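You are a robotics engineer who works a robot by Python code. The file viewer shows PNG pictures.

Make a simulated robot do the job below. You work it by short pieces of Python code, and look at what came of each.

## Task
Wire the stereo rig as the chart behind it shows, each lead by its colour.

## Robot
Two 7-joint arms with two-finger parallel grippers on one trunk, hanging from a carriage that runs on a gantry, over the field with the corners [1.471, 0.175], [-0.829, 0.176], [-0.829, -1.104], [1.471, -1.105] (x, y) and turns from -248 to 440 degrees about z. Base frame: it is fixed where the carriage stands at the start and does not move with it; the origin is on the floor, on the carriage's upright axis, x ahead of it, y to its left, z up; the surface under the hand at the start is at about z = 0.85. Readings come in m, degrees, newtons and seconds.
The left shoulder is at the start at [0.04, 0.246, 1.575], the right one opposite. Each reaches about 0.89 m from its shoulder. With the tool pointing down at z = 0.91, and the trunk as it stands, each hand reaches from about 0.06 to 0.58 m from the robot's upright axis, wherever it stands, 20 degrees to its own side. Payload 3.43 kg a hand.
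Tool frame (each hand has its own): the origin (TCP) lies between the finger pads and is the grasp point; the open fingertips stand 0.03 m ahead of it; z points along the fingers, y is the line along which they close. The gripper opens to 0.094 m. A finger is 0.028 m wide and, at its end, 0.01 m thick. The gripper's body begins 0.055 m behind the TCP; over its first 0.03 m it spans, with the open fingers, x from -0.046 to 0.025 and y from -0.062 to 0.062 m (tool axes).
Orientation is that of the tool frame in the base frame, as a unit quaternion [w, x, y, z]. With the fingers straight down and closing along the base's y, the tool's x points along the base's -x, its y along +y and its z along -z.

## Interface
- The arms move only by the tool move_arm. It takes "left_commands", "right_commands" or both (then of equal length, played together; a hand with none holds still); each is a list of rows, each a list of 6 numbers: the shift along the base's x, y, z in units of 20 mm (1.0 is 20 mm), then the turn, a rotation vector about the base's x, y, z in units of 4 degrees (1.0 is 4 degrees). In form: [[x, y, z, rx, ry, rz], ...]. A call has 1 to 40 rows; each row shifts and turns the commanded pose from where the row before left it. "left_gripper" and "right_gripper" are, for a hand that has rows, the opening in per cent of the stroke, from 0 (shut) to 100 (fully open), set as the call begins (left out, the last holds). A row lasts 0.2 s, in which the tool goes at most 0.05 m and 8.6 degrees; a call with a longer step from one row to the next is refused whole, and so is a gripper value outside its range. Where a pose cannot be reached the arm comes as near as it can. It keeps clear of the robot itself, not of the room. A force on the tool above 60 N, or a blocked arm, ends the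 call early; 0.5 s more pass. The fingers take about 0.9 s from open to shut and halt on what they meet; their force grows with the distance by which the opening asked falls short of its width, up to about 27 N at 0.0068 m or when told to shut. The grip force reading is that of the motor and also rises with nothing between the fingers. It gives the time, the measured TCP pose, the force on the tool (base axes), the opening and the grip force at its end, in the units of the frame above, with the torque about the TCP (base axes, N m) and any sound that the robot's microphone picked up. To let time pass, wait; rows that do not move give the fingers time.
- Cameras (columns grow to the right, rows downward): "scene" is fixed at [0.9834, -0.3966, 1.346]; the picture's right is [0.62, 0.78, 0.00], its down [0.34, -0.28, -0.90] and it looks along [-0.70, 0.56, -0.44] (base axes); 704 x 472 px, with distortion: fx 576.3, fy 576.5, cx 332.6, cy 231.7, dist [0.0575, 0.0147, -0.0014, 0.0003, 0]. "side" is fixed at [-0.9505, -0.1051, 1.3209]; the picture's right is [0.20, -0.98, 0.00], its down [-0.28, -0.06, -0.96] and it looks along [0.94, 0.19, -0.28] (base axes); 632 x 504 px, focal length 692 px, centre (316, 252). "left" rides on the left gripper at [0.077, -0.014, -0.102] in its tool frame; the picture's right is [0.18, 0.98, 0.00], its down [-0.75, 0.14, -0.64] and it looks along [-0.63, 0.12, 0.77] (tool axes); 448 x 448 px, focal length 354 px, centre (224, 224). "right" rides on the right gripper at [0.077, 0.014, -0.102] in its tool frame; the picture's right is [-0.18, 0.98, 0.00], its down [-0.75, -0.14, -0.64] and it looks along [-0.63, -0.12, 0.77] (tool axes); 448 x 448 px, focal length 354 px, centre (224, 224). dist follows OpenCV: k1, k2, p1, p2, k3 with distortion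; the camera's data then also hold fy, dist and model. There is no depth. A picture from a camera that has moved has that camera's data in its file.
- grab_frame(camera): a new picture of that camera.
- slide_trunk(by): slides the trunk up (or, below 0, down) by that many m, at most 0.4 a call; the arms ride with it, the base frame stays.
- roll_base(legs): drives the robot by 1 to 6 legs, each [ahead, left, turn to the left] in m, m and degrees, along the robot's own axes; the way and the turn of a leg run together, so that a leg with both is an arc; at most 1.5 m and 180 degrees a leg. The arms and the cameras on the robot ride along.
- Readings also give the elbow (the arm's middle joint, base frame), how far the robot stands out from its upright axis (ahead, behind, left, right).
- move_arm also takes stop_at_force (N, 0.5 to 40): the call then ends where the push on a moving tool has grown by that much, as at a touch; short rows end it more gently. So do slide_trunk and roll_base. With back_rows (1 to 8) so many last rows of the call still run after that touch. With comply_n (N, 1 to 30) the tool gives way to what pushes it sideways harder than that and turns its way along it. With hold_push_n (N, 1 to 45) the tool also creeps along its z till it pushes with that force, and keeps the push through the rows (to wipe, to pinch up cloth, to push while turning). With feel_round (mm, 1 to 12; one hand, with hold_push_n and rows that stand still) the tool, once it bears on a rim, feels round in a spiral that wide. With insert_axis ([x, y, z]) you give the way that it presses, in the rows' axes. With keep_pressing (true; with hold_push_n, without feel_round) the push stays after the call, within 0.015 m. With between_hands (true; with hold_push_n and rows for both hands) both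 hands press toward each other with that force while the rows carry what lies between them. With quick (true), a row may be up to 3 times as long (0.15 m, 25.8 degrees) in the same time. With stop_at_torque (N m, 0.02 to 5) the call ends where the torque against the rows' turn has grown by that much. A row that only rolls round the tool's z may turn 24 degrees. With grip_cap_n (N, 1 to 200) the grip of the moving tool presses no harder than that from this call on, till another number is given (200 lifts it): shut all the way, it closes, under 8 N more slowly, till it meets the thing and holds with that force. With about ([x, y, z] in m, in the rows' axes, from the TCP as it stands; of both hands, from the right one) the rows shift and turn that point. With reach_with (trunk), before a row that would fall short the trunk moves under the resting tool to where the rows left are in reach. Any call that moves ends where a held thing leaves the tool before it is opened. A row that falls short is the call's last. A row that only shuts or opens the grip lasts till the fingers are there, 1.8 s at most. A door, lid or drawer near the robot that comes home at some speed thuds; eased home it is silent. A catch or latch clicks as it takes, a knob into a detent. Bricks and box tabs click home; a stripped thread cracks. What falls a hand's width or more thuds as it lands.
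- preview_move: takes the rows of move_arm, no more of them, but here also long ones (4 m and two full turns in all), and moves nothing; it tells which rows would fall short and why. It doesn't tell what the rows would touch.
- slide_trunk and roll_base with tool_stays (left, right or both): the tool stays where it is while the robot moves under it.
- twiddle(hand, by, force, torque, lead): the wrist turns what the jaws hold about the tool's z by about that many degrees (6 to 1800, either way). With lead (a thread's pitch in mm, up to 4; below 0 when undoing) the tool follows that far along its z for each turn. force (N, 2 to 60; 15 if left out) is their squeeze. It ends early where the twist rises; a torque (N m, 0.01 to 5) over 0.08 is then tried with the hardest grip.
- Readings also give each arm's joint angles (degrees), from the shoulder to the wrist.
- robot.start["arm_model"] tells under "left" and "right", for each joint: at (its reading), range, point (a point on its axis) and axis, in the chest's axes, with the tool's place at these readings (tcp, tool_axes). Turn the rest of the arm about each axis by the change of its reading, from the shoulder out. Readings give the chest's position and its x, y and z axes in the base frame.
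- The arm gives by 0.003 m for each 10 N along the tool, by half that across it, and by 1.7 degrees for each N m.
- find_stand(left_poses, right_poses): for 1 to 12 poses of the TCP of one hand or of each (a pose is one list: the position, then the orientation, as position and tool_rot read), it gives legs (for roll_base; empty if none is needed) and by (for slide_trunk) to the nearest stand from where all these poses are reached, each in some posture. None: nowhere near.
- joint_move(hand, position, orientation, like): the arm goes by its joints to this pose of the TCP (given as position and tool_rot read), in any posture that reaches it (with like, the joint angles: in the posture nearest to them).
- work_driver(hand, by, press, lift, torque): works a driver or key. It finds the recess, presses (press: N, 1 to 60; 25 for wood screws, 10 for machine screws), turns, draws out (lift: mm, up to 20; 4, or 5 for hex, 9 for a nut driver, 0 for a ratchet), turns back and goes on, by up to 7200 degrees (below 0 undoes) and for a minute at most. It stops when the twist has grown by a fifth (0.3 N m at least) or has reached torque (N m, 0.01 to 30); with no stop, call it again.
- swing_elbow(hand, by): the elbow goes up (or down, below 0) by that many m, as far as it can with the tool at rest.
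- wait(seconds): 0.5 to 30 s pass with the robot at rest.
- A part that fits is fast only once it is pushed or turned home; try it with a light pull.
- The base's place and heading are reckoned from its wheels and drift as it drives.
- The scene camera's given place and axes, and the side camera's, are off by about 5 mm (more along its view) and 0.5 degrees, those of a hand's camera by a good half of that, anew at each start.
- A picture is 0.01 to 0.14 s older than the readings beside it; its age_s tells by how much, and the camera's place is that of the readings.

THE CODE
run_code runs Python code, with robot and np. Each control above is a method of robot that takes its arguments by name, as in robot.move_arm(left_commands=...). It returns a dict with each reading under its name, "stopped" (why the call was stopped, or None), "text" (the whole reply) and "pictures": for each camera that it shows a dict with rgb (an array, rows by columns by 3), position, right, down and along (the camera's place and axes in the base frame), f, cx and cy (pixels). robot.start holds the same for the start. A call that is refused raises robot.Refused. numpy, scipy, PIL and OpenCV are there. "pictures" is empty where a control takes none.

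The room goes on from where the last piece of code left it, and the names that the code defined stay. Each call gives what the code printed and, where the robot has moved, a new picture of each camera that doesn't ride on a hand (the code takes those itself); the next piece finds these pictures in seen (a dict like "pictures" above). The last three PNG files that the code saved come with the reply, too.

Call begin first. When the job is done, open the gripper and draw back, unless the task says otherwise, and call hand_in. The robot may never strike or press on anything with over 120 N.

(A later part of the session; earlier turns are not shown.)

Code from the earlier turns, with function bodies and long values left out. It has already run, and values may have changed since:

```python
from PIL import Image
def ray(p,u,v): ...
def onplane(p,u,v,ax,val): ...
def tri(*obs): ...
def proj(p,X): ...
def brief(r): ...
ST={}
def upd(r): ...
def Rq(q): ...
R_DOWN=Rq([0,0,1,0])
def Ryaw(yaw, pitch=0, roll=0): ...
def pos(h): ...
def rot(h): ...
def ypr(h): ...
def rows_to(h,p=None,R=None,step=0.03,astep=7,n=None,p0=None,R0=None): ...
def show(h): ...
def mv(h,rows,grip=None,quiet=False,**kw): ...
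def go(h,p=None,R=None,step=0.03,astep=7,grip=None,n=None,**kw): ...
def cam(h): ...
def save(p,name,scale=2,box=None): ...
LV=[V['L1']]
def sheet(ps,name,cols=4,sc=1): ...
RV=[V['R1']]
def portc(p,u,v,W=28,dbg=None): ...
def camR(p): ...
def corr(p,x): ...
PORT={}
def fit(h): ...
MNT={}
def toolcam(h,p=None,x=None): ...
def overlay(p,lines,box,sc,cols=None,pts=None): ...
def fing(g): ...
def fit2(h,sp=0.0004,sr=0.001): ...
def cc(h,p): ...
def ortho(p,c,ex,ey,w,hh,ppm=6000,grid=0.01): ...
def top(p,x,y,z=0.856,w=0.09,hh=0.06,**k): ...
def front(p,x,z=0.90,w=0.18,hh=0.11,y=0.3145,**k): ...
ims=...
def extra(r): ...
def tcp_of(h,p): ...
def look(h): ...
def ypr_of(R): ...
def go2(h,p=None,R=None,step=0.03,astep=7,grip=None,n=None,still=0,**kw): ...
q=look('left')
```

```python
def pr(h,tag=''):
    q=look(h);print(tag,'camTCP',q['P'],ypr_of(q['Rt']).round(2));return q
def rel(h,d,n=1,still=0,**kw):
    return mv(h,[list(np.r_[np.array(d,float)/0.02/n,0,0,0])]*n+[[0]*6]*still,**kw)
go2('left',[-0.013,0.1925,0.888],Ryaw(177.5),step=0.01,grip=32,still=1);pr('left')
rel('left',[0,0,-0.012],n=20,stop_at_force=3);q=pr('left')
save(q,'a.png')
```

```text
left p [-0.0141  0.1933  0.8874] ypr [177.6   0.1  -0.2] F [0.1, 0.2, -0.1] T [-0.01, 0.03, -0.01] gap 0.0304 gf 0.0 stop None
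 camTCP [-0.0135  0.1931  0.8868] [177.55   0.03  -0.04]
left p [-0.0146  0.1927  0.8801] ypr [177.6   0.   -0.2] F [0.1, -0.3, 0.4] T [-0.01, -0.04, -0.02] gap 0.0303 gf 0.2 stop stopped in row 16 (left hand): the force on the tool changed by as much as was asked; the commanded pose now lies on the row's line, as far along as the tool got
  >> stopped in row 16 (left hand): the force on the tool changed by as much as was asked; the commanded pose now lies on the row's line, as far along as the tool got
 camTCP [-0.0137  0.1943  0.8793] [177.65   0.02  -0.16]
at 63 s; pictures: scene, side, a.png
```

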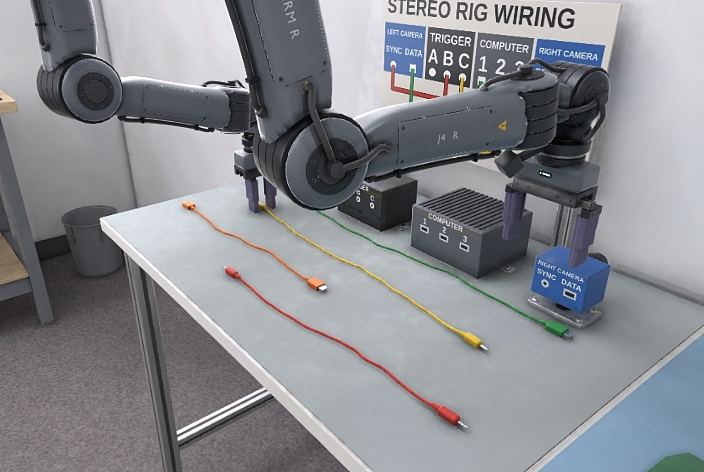

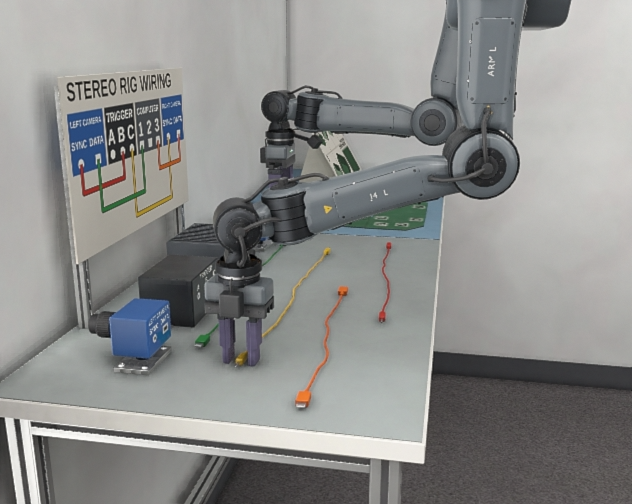

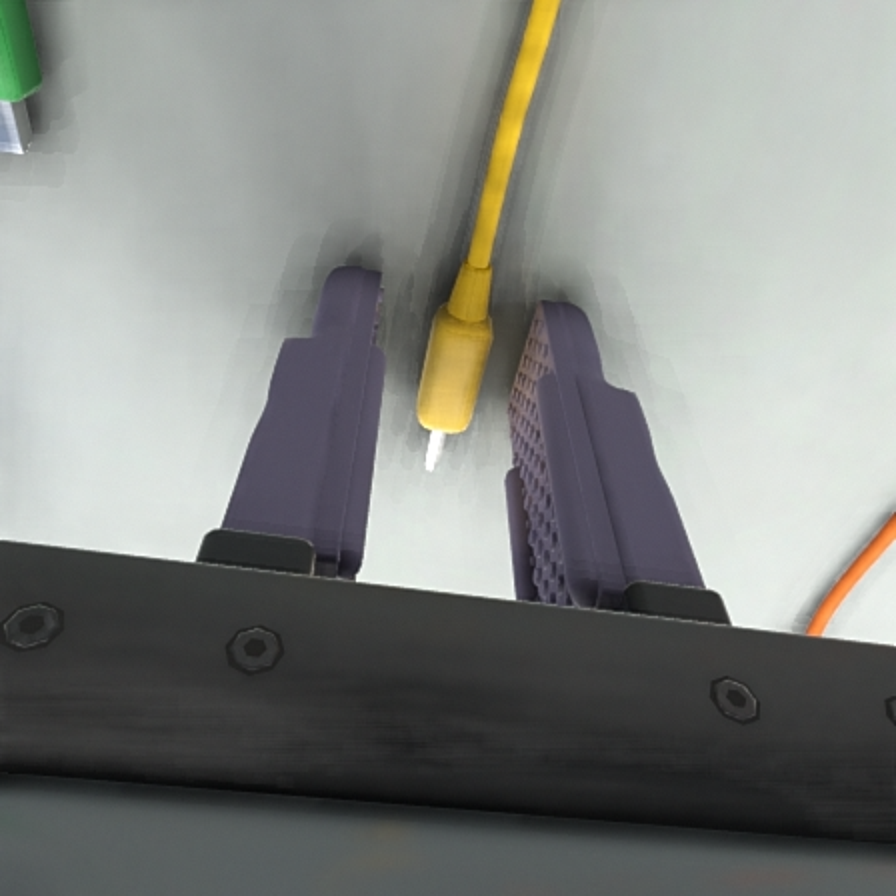

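```python
def toolview(h,q,z=0.023,ppm=10000):
    # view in the tool frame: horizontal = tool y, vertical up = forward (-x)
    return ortho(toolcam(h,q),[-0.008,0,z],[0,-1,0],[-1,0,0],0.05,0.07,ppm=ppm,grid=0.005)
q0=look('left')
rel('left',[0,0,0.0008],still=1)
mv('left',[[0]*6],grip=0);q1=pr('left')
rel('left',[0,0,0.04],n=5,still=2);q2=pr('left')
sheet([toolview('left',q0,0.024),toolview('left',q1),toolview('left',q2)],'a.png',cols=3)
```

```text
left p [-0.016   0.1928  0.8807] ypr [177.6   0.1  -0.2] F [0.1, -0.4, -0.9] T [-0.02, -0.03, 0.03] gap 0.0305 gf 0.0 stop None
left p [-0.0159  0.193   0.8807] ypr [177.6   0.1  -0.2] F [-0.3, -0.3, 0.8] T [-0.02, -0.04, -0.01] gap 0.0109 gf 26.7 stop None
 camTCP [-0.0138  0.1927  0.8806] [177.52   0.06  -0.18]
left p [-0.0136  0.1926  0.9217] ypr [177.5   0.1  -0.1] F [-0.1, 0.2, 0.0] T [0.01, -0.01, -0.05] gap 0.0109 gf 26.8 stop None
 camTCP [-0.0138  0.1916  0.9215] [177.61   0.09  -0.08]
at 66 s; pictures: scene, side, a.png
```

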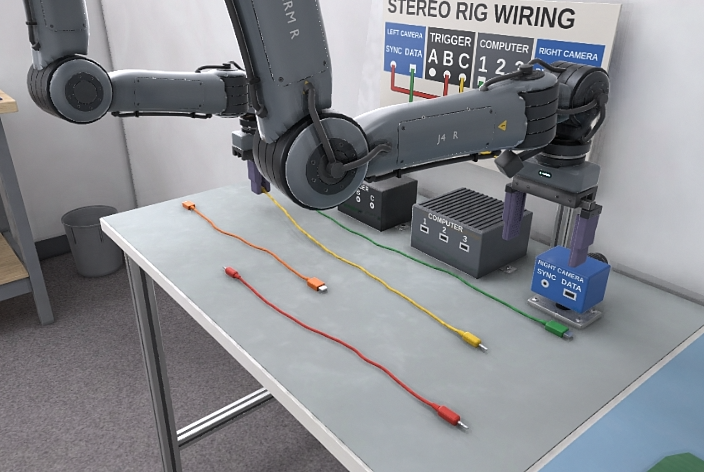

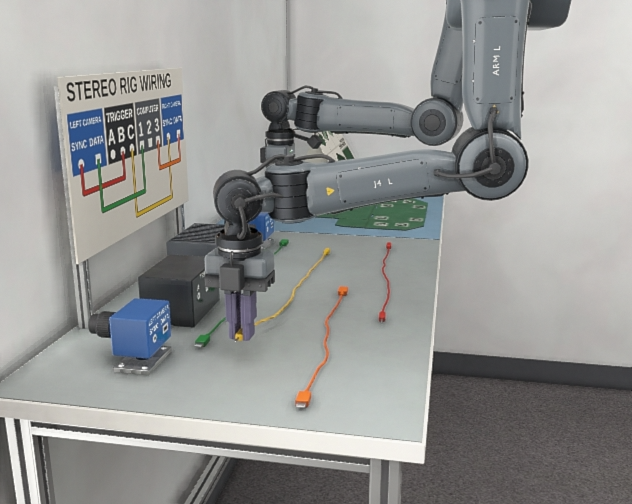

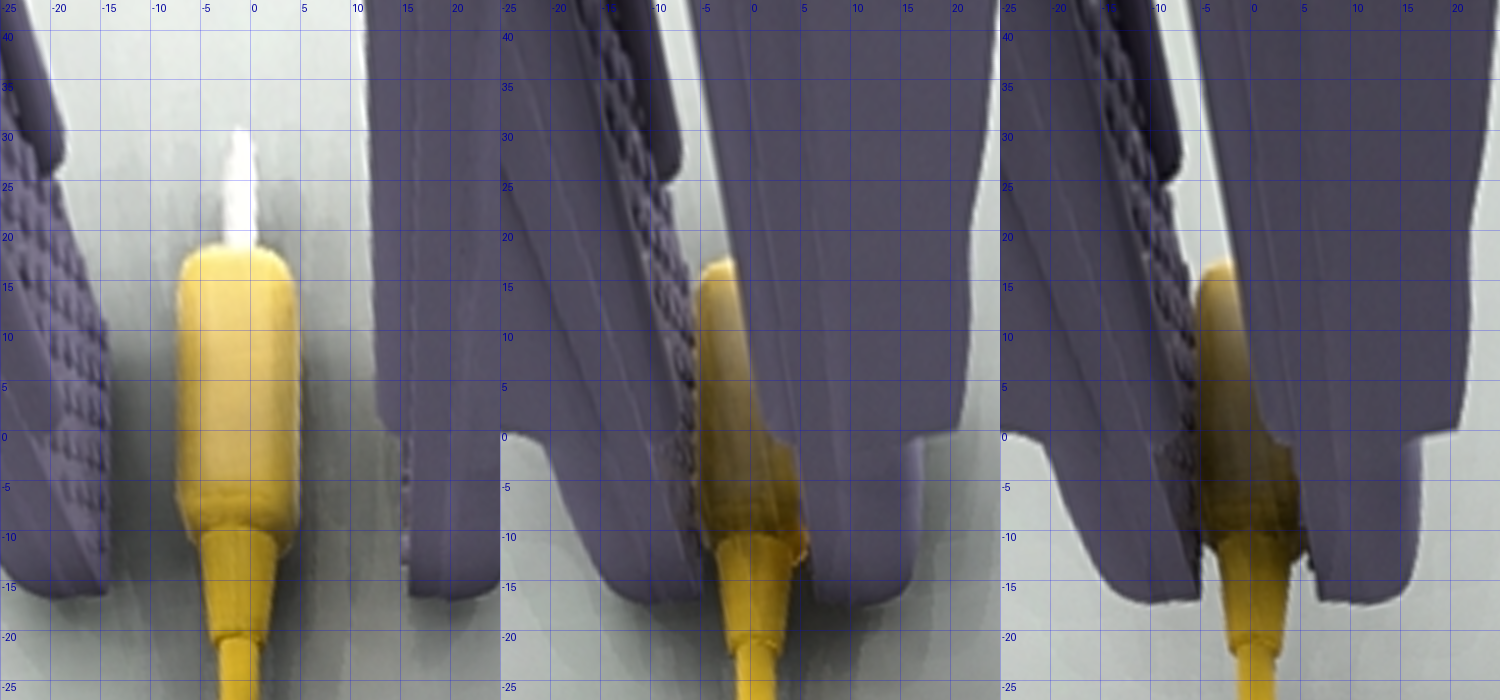

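```python
go('right',[0.68,0.20,1.2],Ryaw(90),quiet=True)
r=upd(robot.swing_elbow(hand='right',by=0.1));extra(r);print(ST['right_elbow'])
go2('left',[0.03,0.21,0.93],Ryaw(100),step=0.015,astep=5)
go2('left',[0.2094,0.245,0.9225],Ryaw(90),step=0.015,astep=5,still=2)
q=pr('left');save(q,'a.png')
```

```text
>> right hand out of reach, approached as far as the arm can: row 1 (row 1: the arm would meet the robot's body; short by 0.011 m and 0.0 degrees)
  >> right hand out of reach, approached as far as the arm can: row 1
[0.495, -0.028, 1.1852]
left p [0.0276 0.211  0.9282] ypr [99.8 -0.1  0.2] F [0.6, -0.7, 0.0] T [-0.04, -0.06, 0.01] gap 0.0109 gf 27.0 stop None
left p [0.2081 0.2447 0.9219] ypr [89.8  0.3 -0.2] F [-0.9, 0.5, -0.1] T [0.03, -0.01, 0.03] gap 0.0109 gf 26.9 stop None
 camTCP [0.2097 0.244  0.9213] [89.78  0.19 -0.11]
at 76 s; pictures: scene, side, a.png
```

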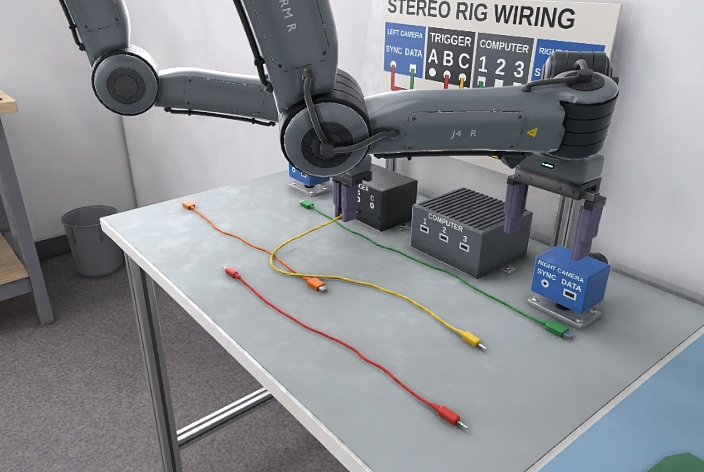

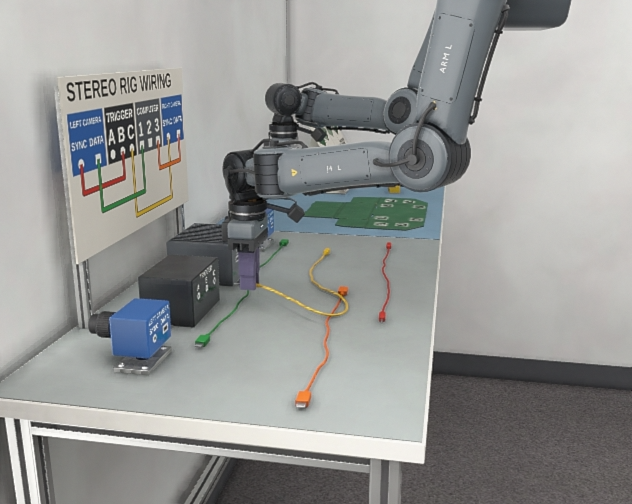

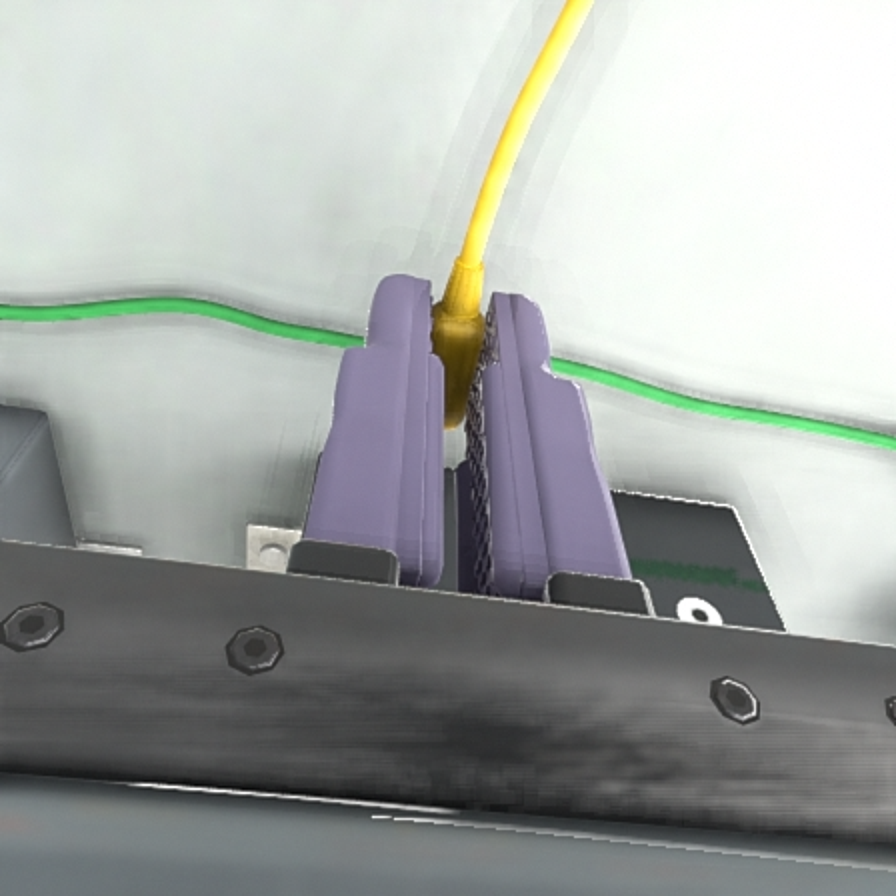

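```python
show('right')
go2('left',[0.2094,0.2756,0.9225],Ryaw(90),step=0.01,still=2)
q=pr('left')
def portcheck(h,q,names):
    for n in names:
        uv=proj(q,PORT[n])
        if not(30<uv[0]<418 and 30<uv[1]<418): continue
        c=portc(q,*uv)
        if c is None: print(n,'not seen');continue
        X=onplane(q,*c,1,PORT[n][1]);print(n,'pred',uv.round(1),'seen',c.round(1),'offset mm',((X-PORT[n])*1000).round(1))
portcheck('left',q,['A','B'])
Image.fromarray(overlay(q,[],(100,100,400,330),4,pts=[PORT['A'],PORT['B'],PORT['C']])).save('a.png')
```

```text
right p [0.6071 0.272  1.0137] ypr [90.  -0.3  0. ] F [0.7, 0.3, -0.1] T [0.0, 0.0, 0.0] gap 0.094 gf 0.2 stop None
left p [0.2089 0.2754 0.9227] ypr [90.2 -0.2  0.1] F [-0.3, 1.0, -0.6] T [0.0, -0.01, -0.01] gap 0.0109 gf 27.0 stop None
 camTCP [0.2094 0.2757 0.923 ] [90.31 -0.2   0.03]
A pred [374.2 268.3] seen [373.9 268.5] offset mm [0.2 0.  0.2]
B not seen
at 77 s; pictures: scene, side, a.png
```

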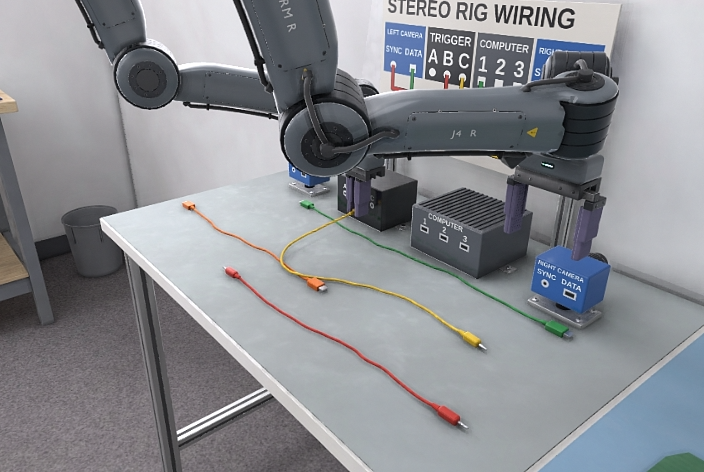

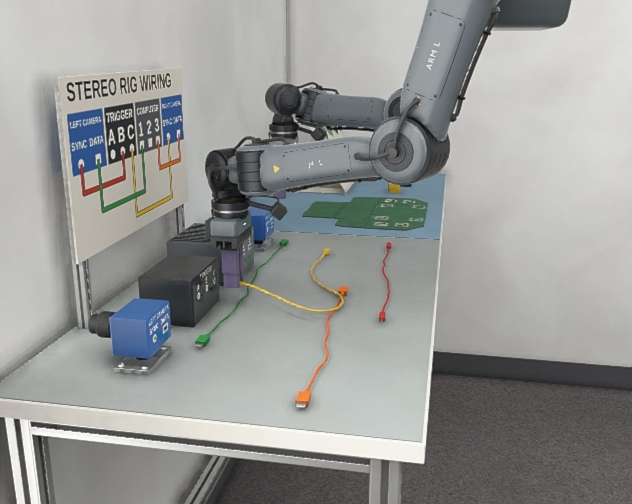

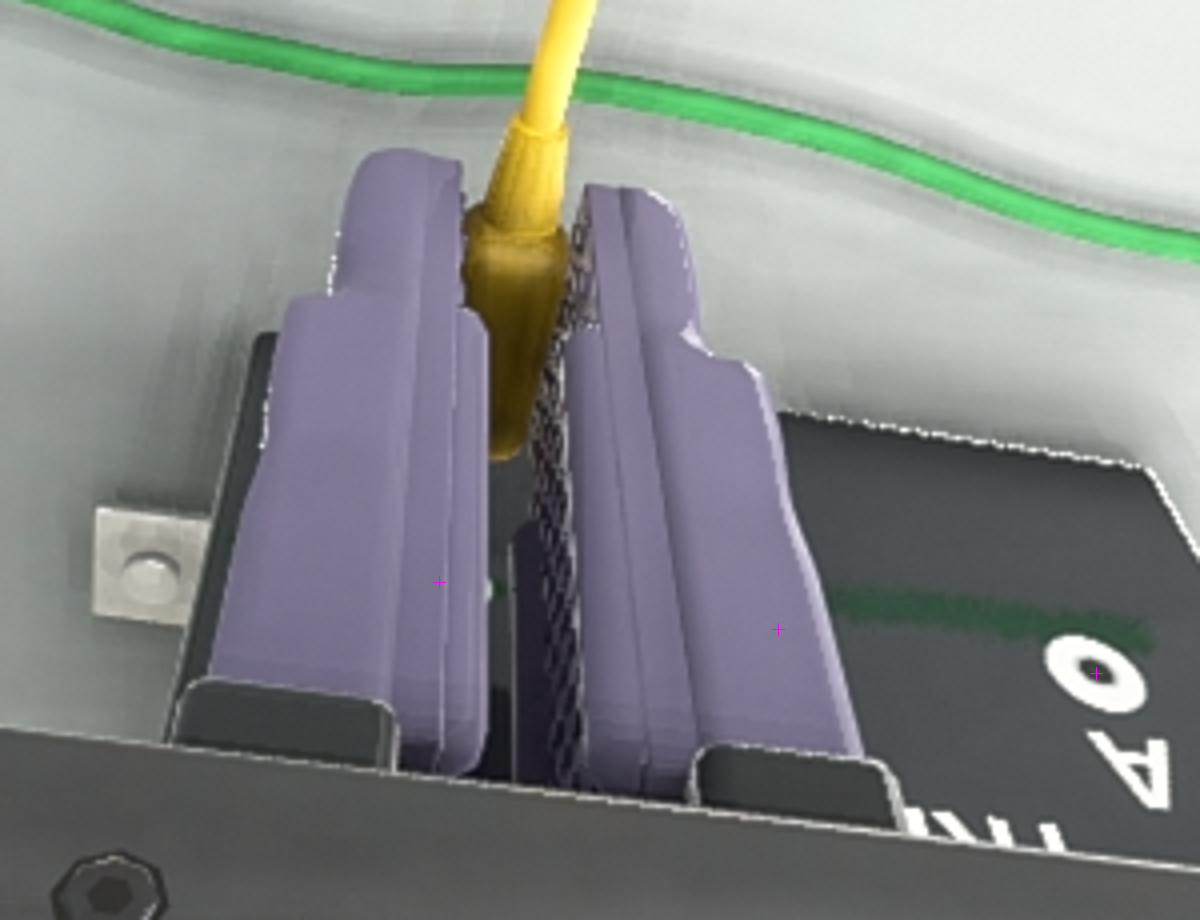

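```python
rel('left',[0,0.022,0],n=30,stop_at_force=4);q=pr('left')
Image.fromarray(overlay(q,[],(100,100,400,330),4,pts=[PORT['A'],PORT['B'],PORT['C']])).save('a.png')
```

```text
left p [0.2084 0.2842 0.924 ] ypr [90.2 -0.1  0.1] F [0.1, -1.4, 0.6] T [-0.02, 0.01, 0.02] gap 0.0109 gf 27.3 stop stopped in row 15 (left hand): the force on the tool changed by as much as was asked; the commanded pose now lies on the row's line, as far along as the tool got
  >> stopped in row 15 (left hand): the force on the tool changed by as much as was asked; the commanded pose now lies on the row's line, as far along as the tool got
 camTCP [0.2099 0.284  0.9238] [90.28 -0.18  0.19]
at 80 s; pictures: scene, side, a.png
```

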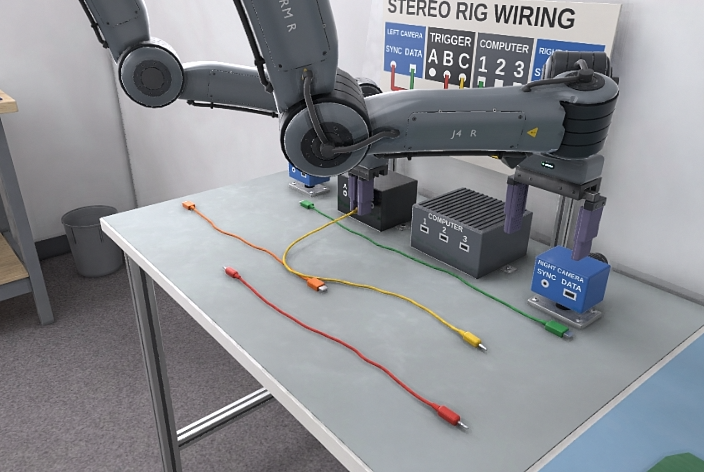

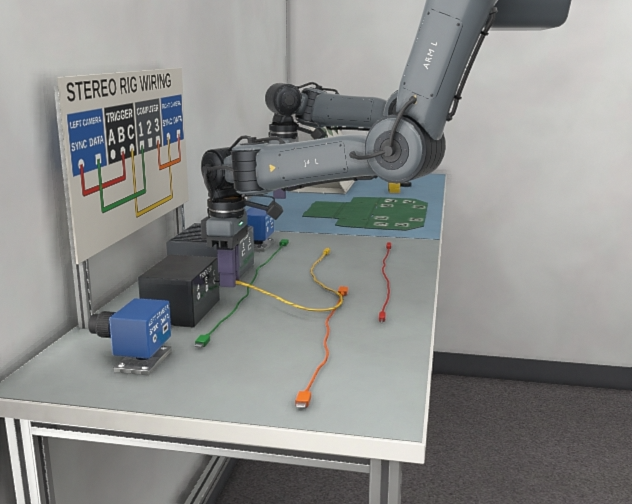

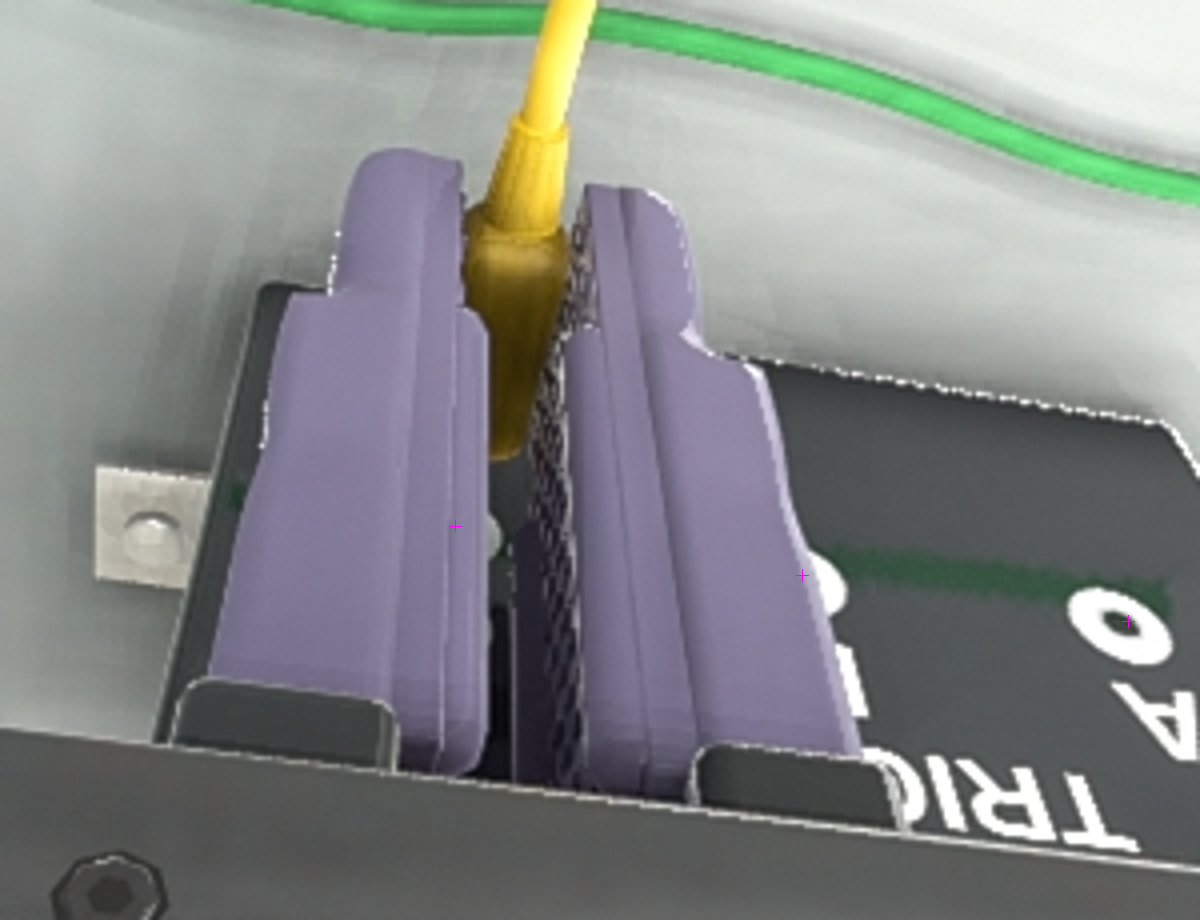

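```python
rel('left',[0,-0.002,0],still=1)
rel('left',[0,0,-0.0009],still=2);q=pr('left');portcheck('left',q,['A'])
r=mv('left',[[0]*6]*5,hold_push_n=12,feel_round=3,insert_axis=[0,1,0]);q=pr('left')
Image.fromarray(overlay(q,[],(100,100,400,330),4,pts=[PORT['A'],PORT['B'],PORT['C']])).save('a.png')
```

```text
left p [0.2064 0.2823 0.923 ] ypr [90.2 -0.2  0.1] F [-0.6, -0.1, -0.2] T [-0.01, 0.0, 0.02] gap 0.0109 gf 27.1 stop None
left p [0.2071 0.2819 0.9232] ypr [90.2 -0.2  0.1] F [0.1, 0.0, -0.5] T [0.03, 0.0, 0.02] gap 0.0109 gf 27.1 stop None
 camTCP [0.2084 0.2815 0.9226] [90.29 -0.14  0.21]
A pred [377.7 260.3] seen [379.3 260.9] offset mm [-0.7  0.   0.3]
left p [0.2083 0.2942 0.9258] ypr [90.4 -2.7  1.9] F [-0.9, -3.7, 0.2] T [-0.07, 0.04, 0.03] gap 0.0109 gf 27.1 stop stopped in row 5 (left hand): it sank and bears again, or is held from two sides; the commanded pose is now the measured one
  >> the left tool went since the first touch: [0.0013, 0.0101, 0.0044]
  >> stopped in row 5 (left hand): it sank and bears again, or is held from two sides; the commanded pose is now the measured one
 camTCP [0.2102 0.2915 0.9257] [90.49 -2.81  2.01]
at 88 s; pictures: scene, side, a.png
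```

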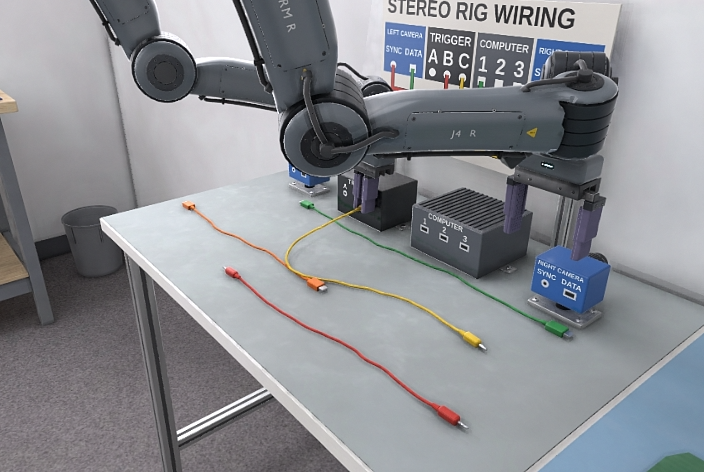

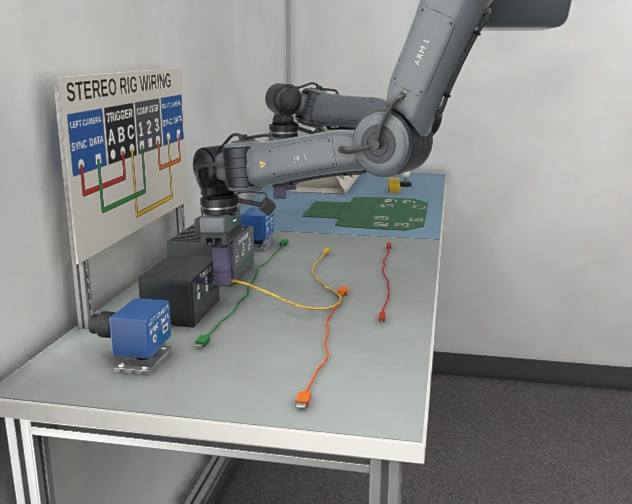

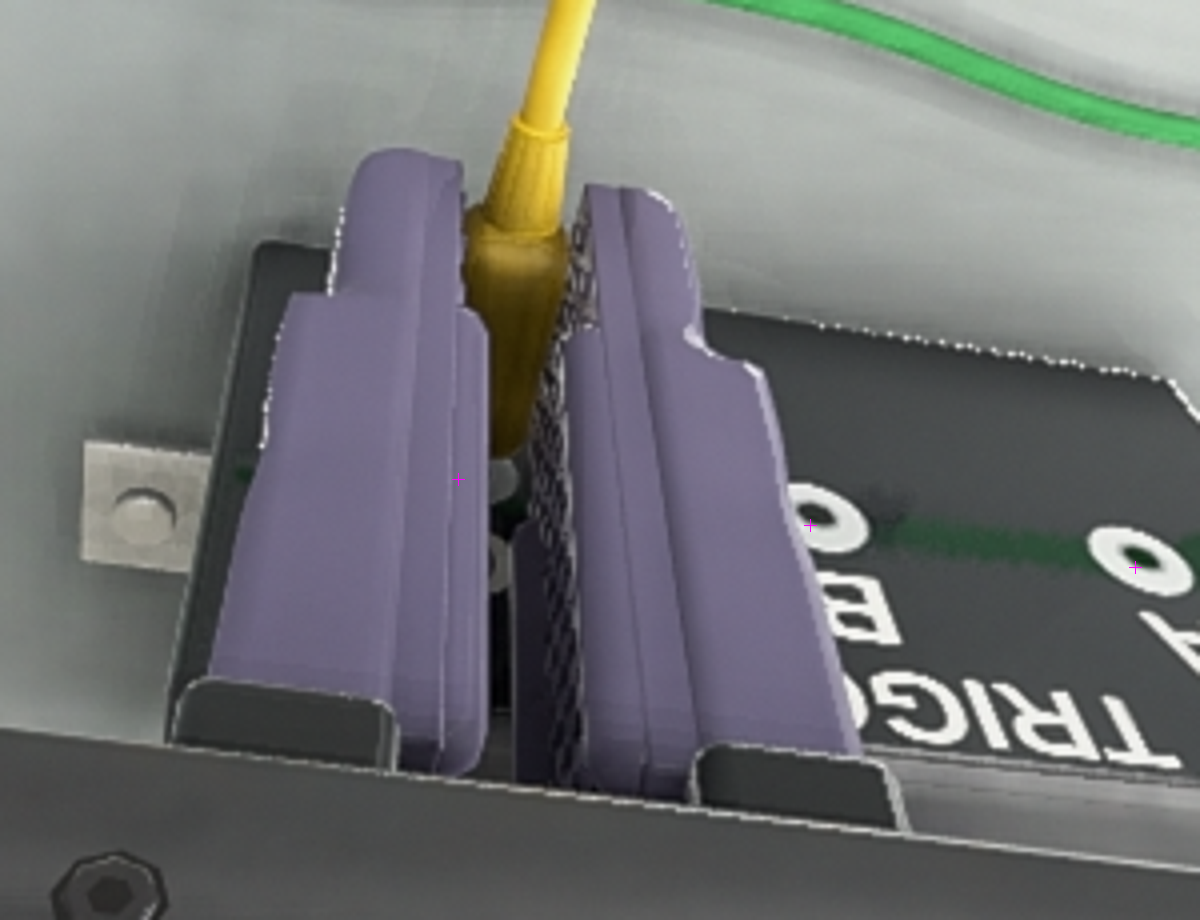

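```python
def force(h,s=0.8):
    r=upd(robot.wait(seconds=s));extra(r);F=np.array(ST[h+'_wrist_force']);print('  F',F,'T',ST[h+'_wrist_torque']);return F
q=look('left')
ab=q['Rt'].apply([-0.024,0,0.0248])
rv=(Ryaw(90)*q['Rt'].inv()).as_rotvec(degrees=True)
mv('left',[[0,0,0,*(rv/4/4)]]*4+[[0]*6]*2,about=[float(a) for a in ab]);q=pr('left');portcheck('left',q,['A']);force('left')
```

```text
left p [0.2083 0.292  0.9245] ypr [90.2  0.2 -0.3] F [0.3, -3.2, -1.8] T [-0.13, 0.0, -0.02] gap 0.0109 gf 26.8 stop None
 camTCP [0.2087 0.2914 0.9236] [90.23  0.12 -0.33]
A pred [388.3 245.2] seen [388.5 244.4] offset mm [-0.4  0.  -0.7]
  F [ 0.  -2.3 -1.2] T [-0.13, -0.02, 0.03]
at 90 s; pictures: scene, side
```

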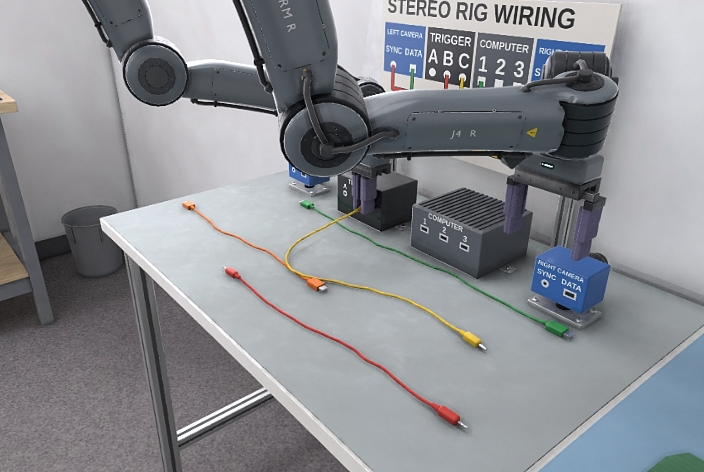

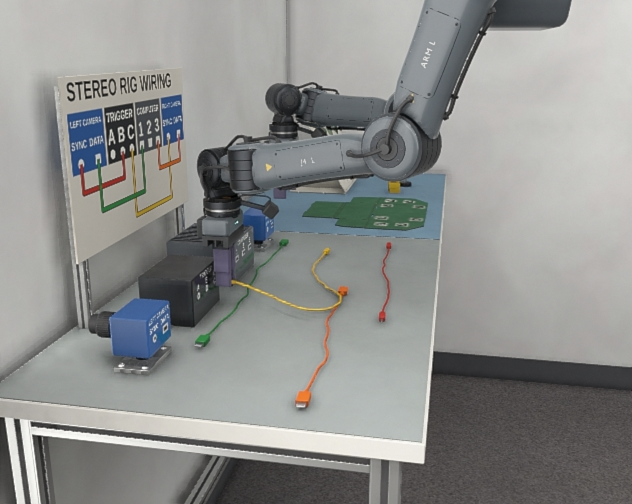

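```python
def push(h,nmax,fmax,step=0.001,ymax=1):
    for i in range(nmax):
        F=np.array(ST[h+'_wrist_force'])
        dx=np.clip(F[0]*0.00008,-0.0003,0.0003) if abs(F[0])>1.5 else 0
        dz=np.clip(F[2]*0.00012,-0.0003,0.0003) if abs(F[2])>1.5 else 0
        rel(h,[dx,step,dz],still=3,quiet=True);q=look(h)
        print(i,'cam',q['P'],'read y',pos(h)[1],'pitch',ypr_of(q['Rt']).round(1),'F',ST[h+'_wrist_force'],'T',ST[h+'_wrist_torque'])
        if -ST[h+'_wrist_force'][1]>fmax or q['P'][1]>ymax: break
    return q
q=push('left',10,16)
Image.fromarray(overlay(q,[],(100,100,400,330),4,pts=[PORT['A'],PORT['B'],PORT['C']])).save('a.png')
```

```text
0 cam [0.2085 0.2913 0.9236] read y 0.292 pitch [90.2  0.1 -0.4] F [0.5, -5.9, 0.0] T [-0.11, 0.04, -0.03]
1 cam [0.2089 0.2912 0.9248] read y 0.2921 pitch [90.1  0.  -0.4] F [0.8, -7.8, 1.6] T [-0.13, -0.02, -0.02]
2 cam [0.2089 0.2913 0.9249] read y 0.2921 pitch [90.1 -0.1 -0.3] F [-0.8, -9.3, 2.5] T [-0.14, 0.01, 0.02]
3 cam [0.2101 0.2922 0.9241] read y 0.2926 pitch [90.  -0.1 -0.2] F [0.6, -10.4, 2.9] T [-0.2, -0.01, -0.01]
4 cam [0.2101 0.2924 0.9241] read y 0.2928 pitch [90.  -0.2 -0.2] F [-0.8, -12.1, 3.3] T [-0.16, 0.03, -0.03]
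  >> heard: snap
5 cam [0.2099 0.2952 0.9258] read y 0.2959 pitch [90.1  0.  -0.2] F [-0.3, -9.1, 2.6] T [-0.17, 0.03, 0.02]
6 cam [0.2089 0.2956 0.9239] read y 0.2963 pitch [90.1 -0.2 -0.1] F [-1.7, -10.1, 0.0] T [-0.21, 0.02, 0.03]
7 cam [0.2092 0.2958 0.9247] read y 0.2974 pitch [90.1 -0.2 -0.1] F [-1.3, -8.6, 0.2] T [-0.2, 0.05, 0.03]
8 cam [0.2092 0.2958 0.9247] read y 0.2975 pitch [90.  -0.2 -0.2] F [0.7, -11.1, 1.6] T [-0.24, 0.0, 0.0]
9 cam [0.2092 0.2958 0.9248] read y 0.2975 pitch [90.  -0.2 -0.2] F [0.0, -11.8, 0.9] T [-0.19, 0.01, 0.03]
at 99 s; pictures: scene, side, a.png
```

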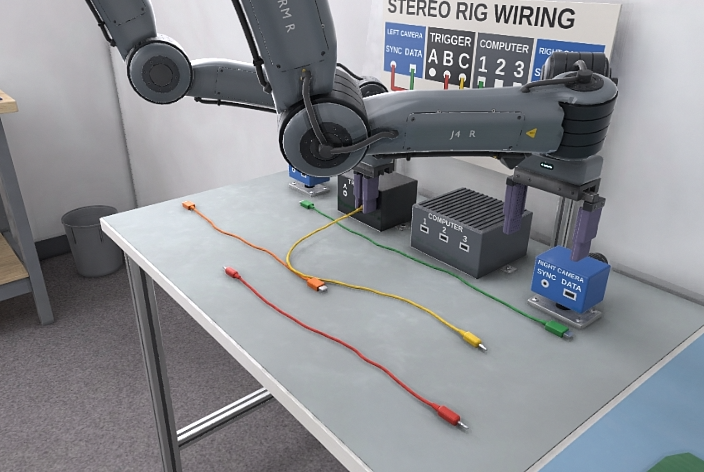

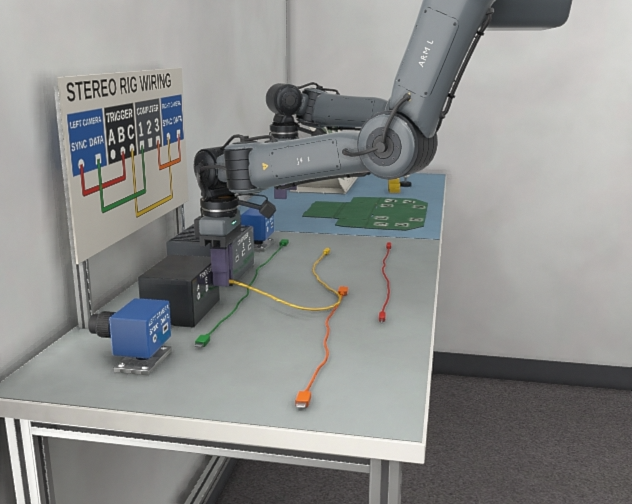

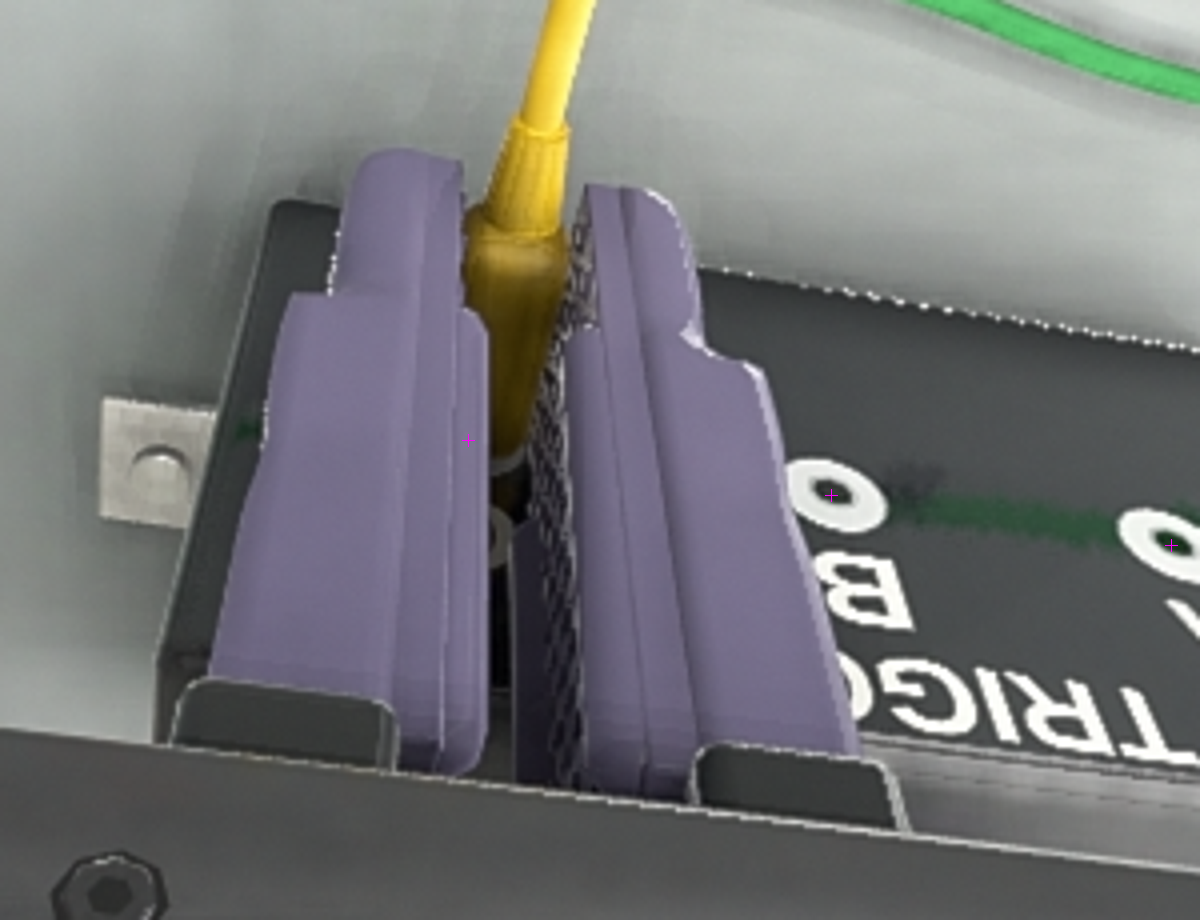

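```python
def unload(h):
    for i in range(8):
        F=force(h,0.5)
        if F[1]>-2.0: break
        rel(h,[0,max(F[1]*0.00015,-0.001),0],still=2,quiet=True)
    pr(h)
unload('left')
mv('left',[[0]*6],grip=24)
q=pr('left')
rel('left',[0,-0.003,0.0],still=0);rel('left',[0,-0.005,0.03],n=4)
mv('left',[[0]*6],grip=70)
q2=pr('left')
sheet([overlay(q,[],(120,100,340,300),3.5),overlay(q2,[],(120,60,340,260),3.5)],'a.png',cols=2)
Image.fromarray(top(q2,0.209,0.295,z=0.898,ppm=10000,grid=0.005)).save('b.png')
```

```text
F [ -1.  -11.1   1.4] T [-0.22, 0.0, 0.01]
  F [-0.4 -8.5 -1.7] T [-0.23, 0.05, 0.0]
  F [-0.5 -8.2 -0.8] T [-0.21, 0.0, 0.02]
  F [-1.2 -5.2 -1. ] T [-0.24, 0.01, 0.0]
  F [-0.5 -5.9 -1.4] T [-0.22, 0.03, 0.0]
  F [-0.4 -3.5 -4. ] T [-0.17, 0.01, -0.03]
  F [-0.6 -3.5 -2.8] T [-0.18, -0.03, 0.03]
  F [ 0.2 -1.7 -6.7] T [-0.18, 0.01, -0.03]
 camTCP [0.2109 0.2956 0.9235] [90.09  0.11 -0.26]
left p [0.2082 0.2972 0.9253] ypr [90.  -0.  -0.3] F [-0.5, 0.1, -0.1] T [-0.01, -0.01, 0.01] gap 0.023 gf 0.1 stop None
 camTCP [0.2108 0.2966 0.9247] [90.02  0.09 -0.29]
left p [0.2085 0.2955 0.9278] ypr [90.   0.3  0.2] F [0.0, 0.6, 0.2] T [0.0, 0.02, 0.05] gap 0.023 gf 0.1 stop None
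left p [0.2085 0.2912 0.9562] ypr [90.   0.3  0. ] F [0.5, -0.1, 0.7] T [0.01, -0.01, -0.02] gap 0.023 gf 0.1 stop None
left p [0.2082 0.2914 0.9565] ypr [90.   0.6 -0.2] F [0.0, -0.1, 0.3] T [0.03, 0.03, -0.01] gap 0.0658 gf 0.0 stop None
 camTCP [0.2099 0.2898 0.9562] [89.95  0.64 -0.21]
at 113 s; pictures: scene, side, a.png, b.png
```

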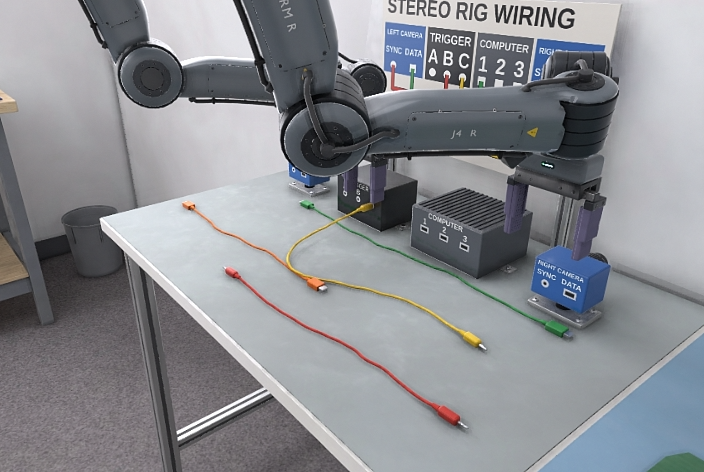

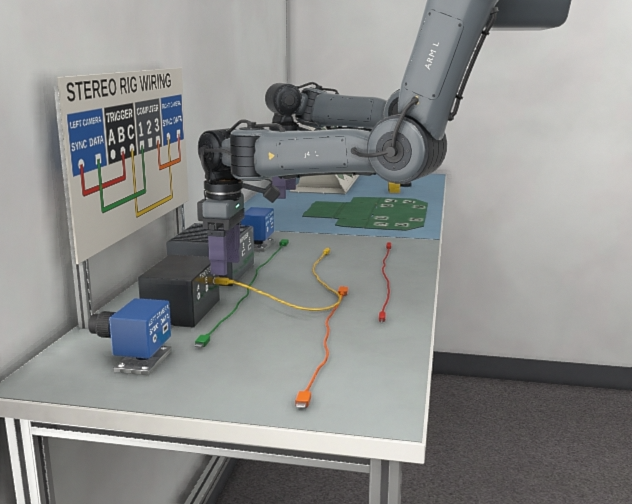

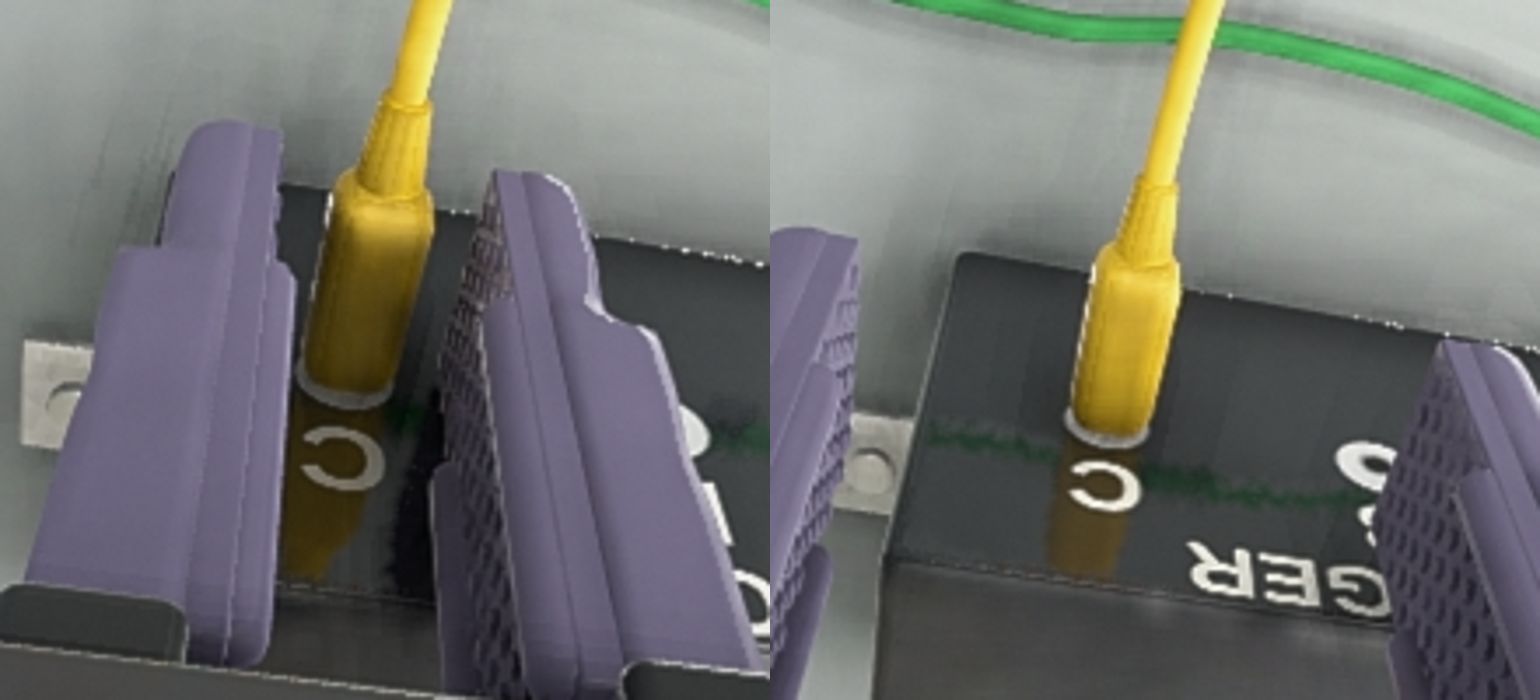

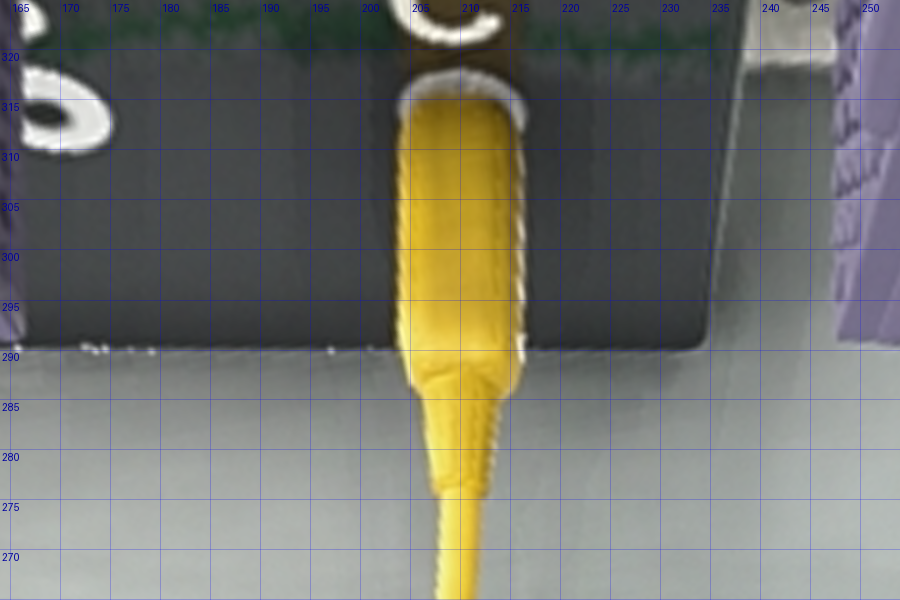

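```python
go2('left',[0.2,0.25,1.02],Ryaw(90),grip=100)
go2('left',[0.2,0.18,1.10],Ryaw(90),still=1)
q=pr('left');save(q,'a.png')
sc=cam('scene');sd=cam('side')
def table_map(p,x=0.28,y=0.125,w=1.0,hh=0.45,ppm=1500,z=0.853): return ortho(p,[x,y,z],[1,0,0],[0,1,0],w,hh,ppm=ppm,grid=0.05)
sheet([table_map(sc),table_map(q)],'b.png',cols=1)
```

```text
left p [0.1985 0.2504 1.0201] ypr [89.8 -0.1 -0.1] F [0.8, 0.1, -0.6] T [-0.01, -0.02, -0.03] gap 0.0941 gf 0.1 stop None
left p [0.199  0.18   1.0996] ypr [90.   0.2  0.1] F [0.0, -0.3, -0.6] T [-0.02, -0.04, -0.02] gap 0.0941 gf 0.0 stop None
 camTCP [0.2006 0.1795 1.0986] [89.96  0.06  0.  ]
at 115 s; pictures: scene, side, a.png, b.png
```

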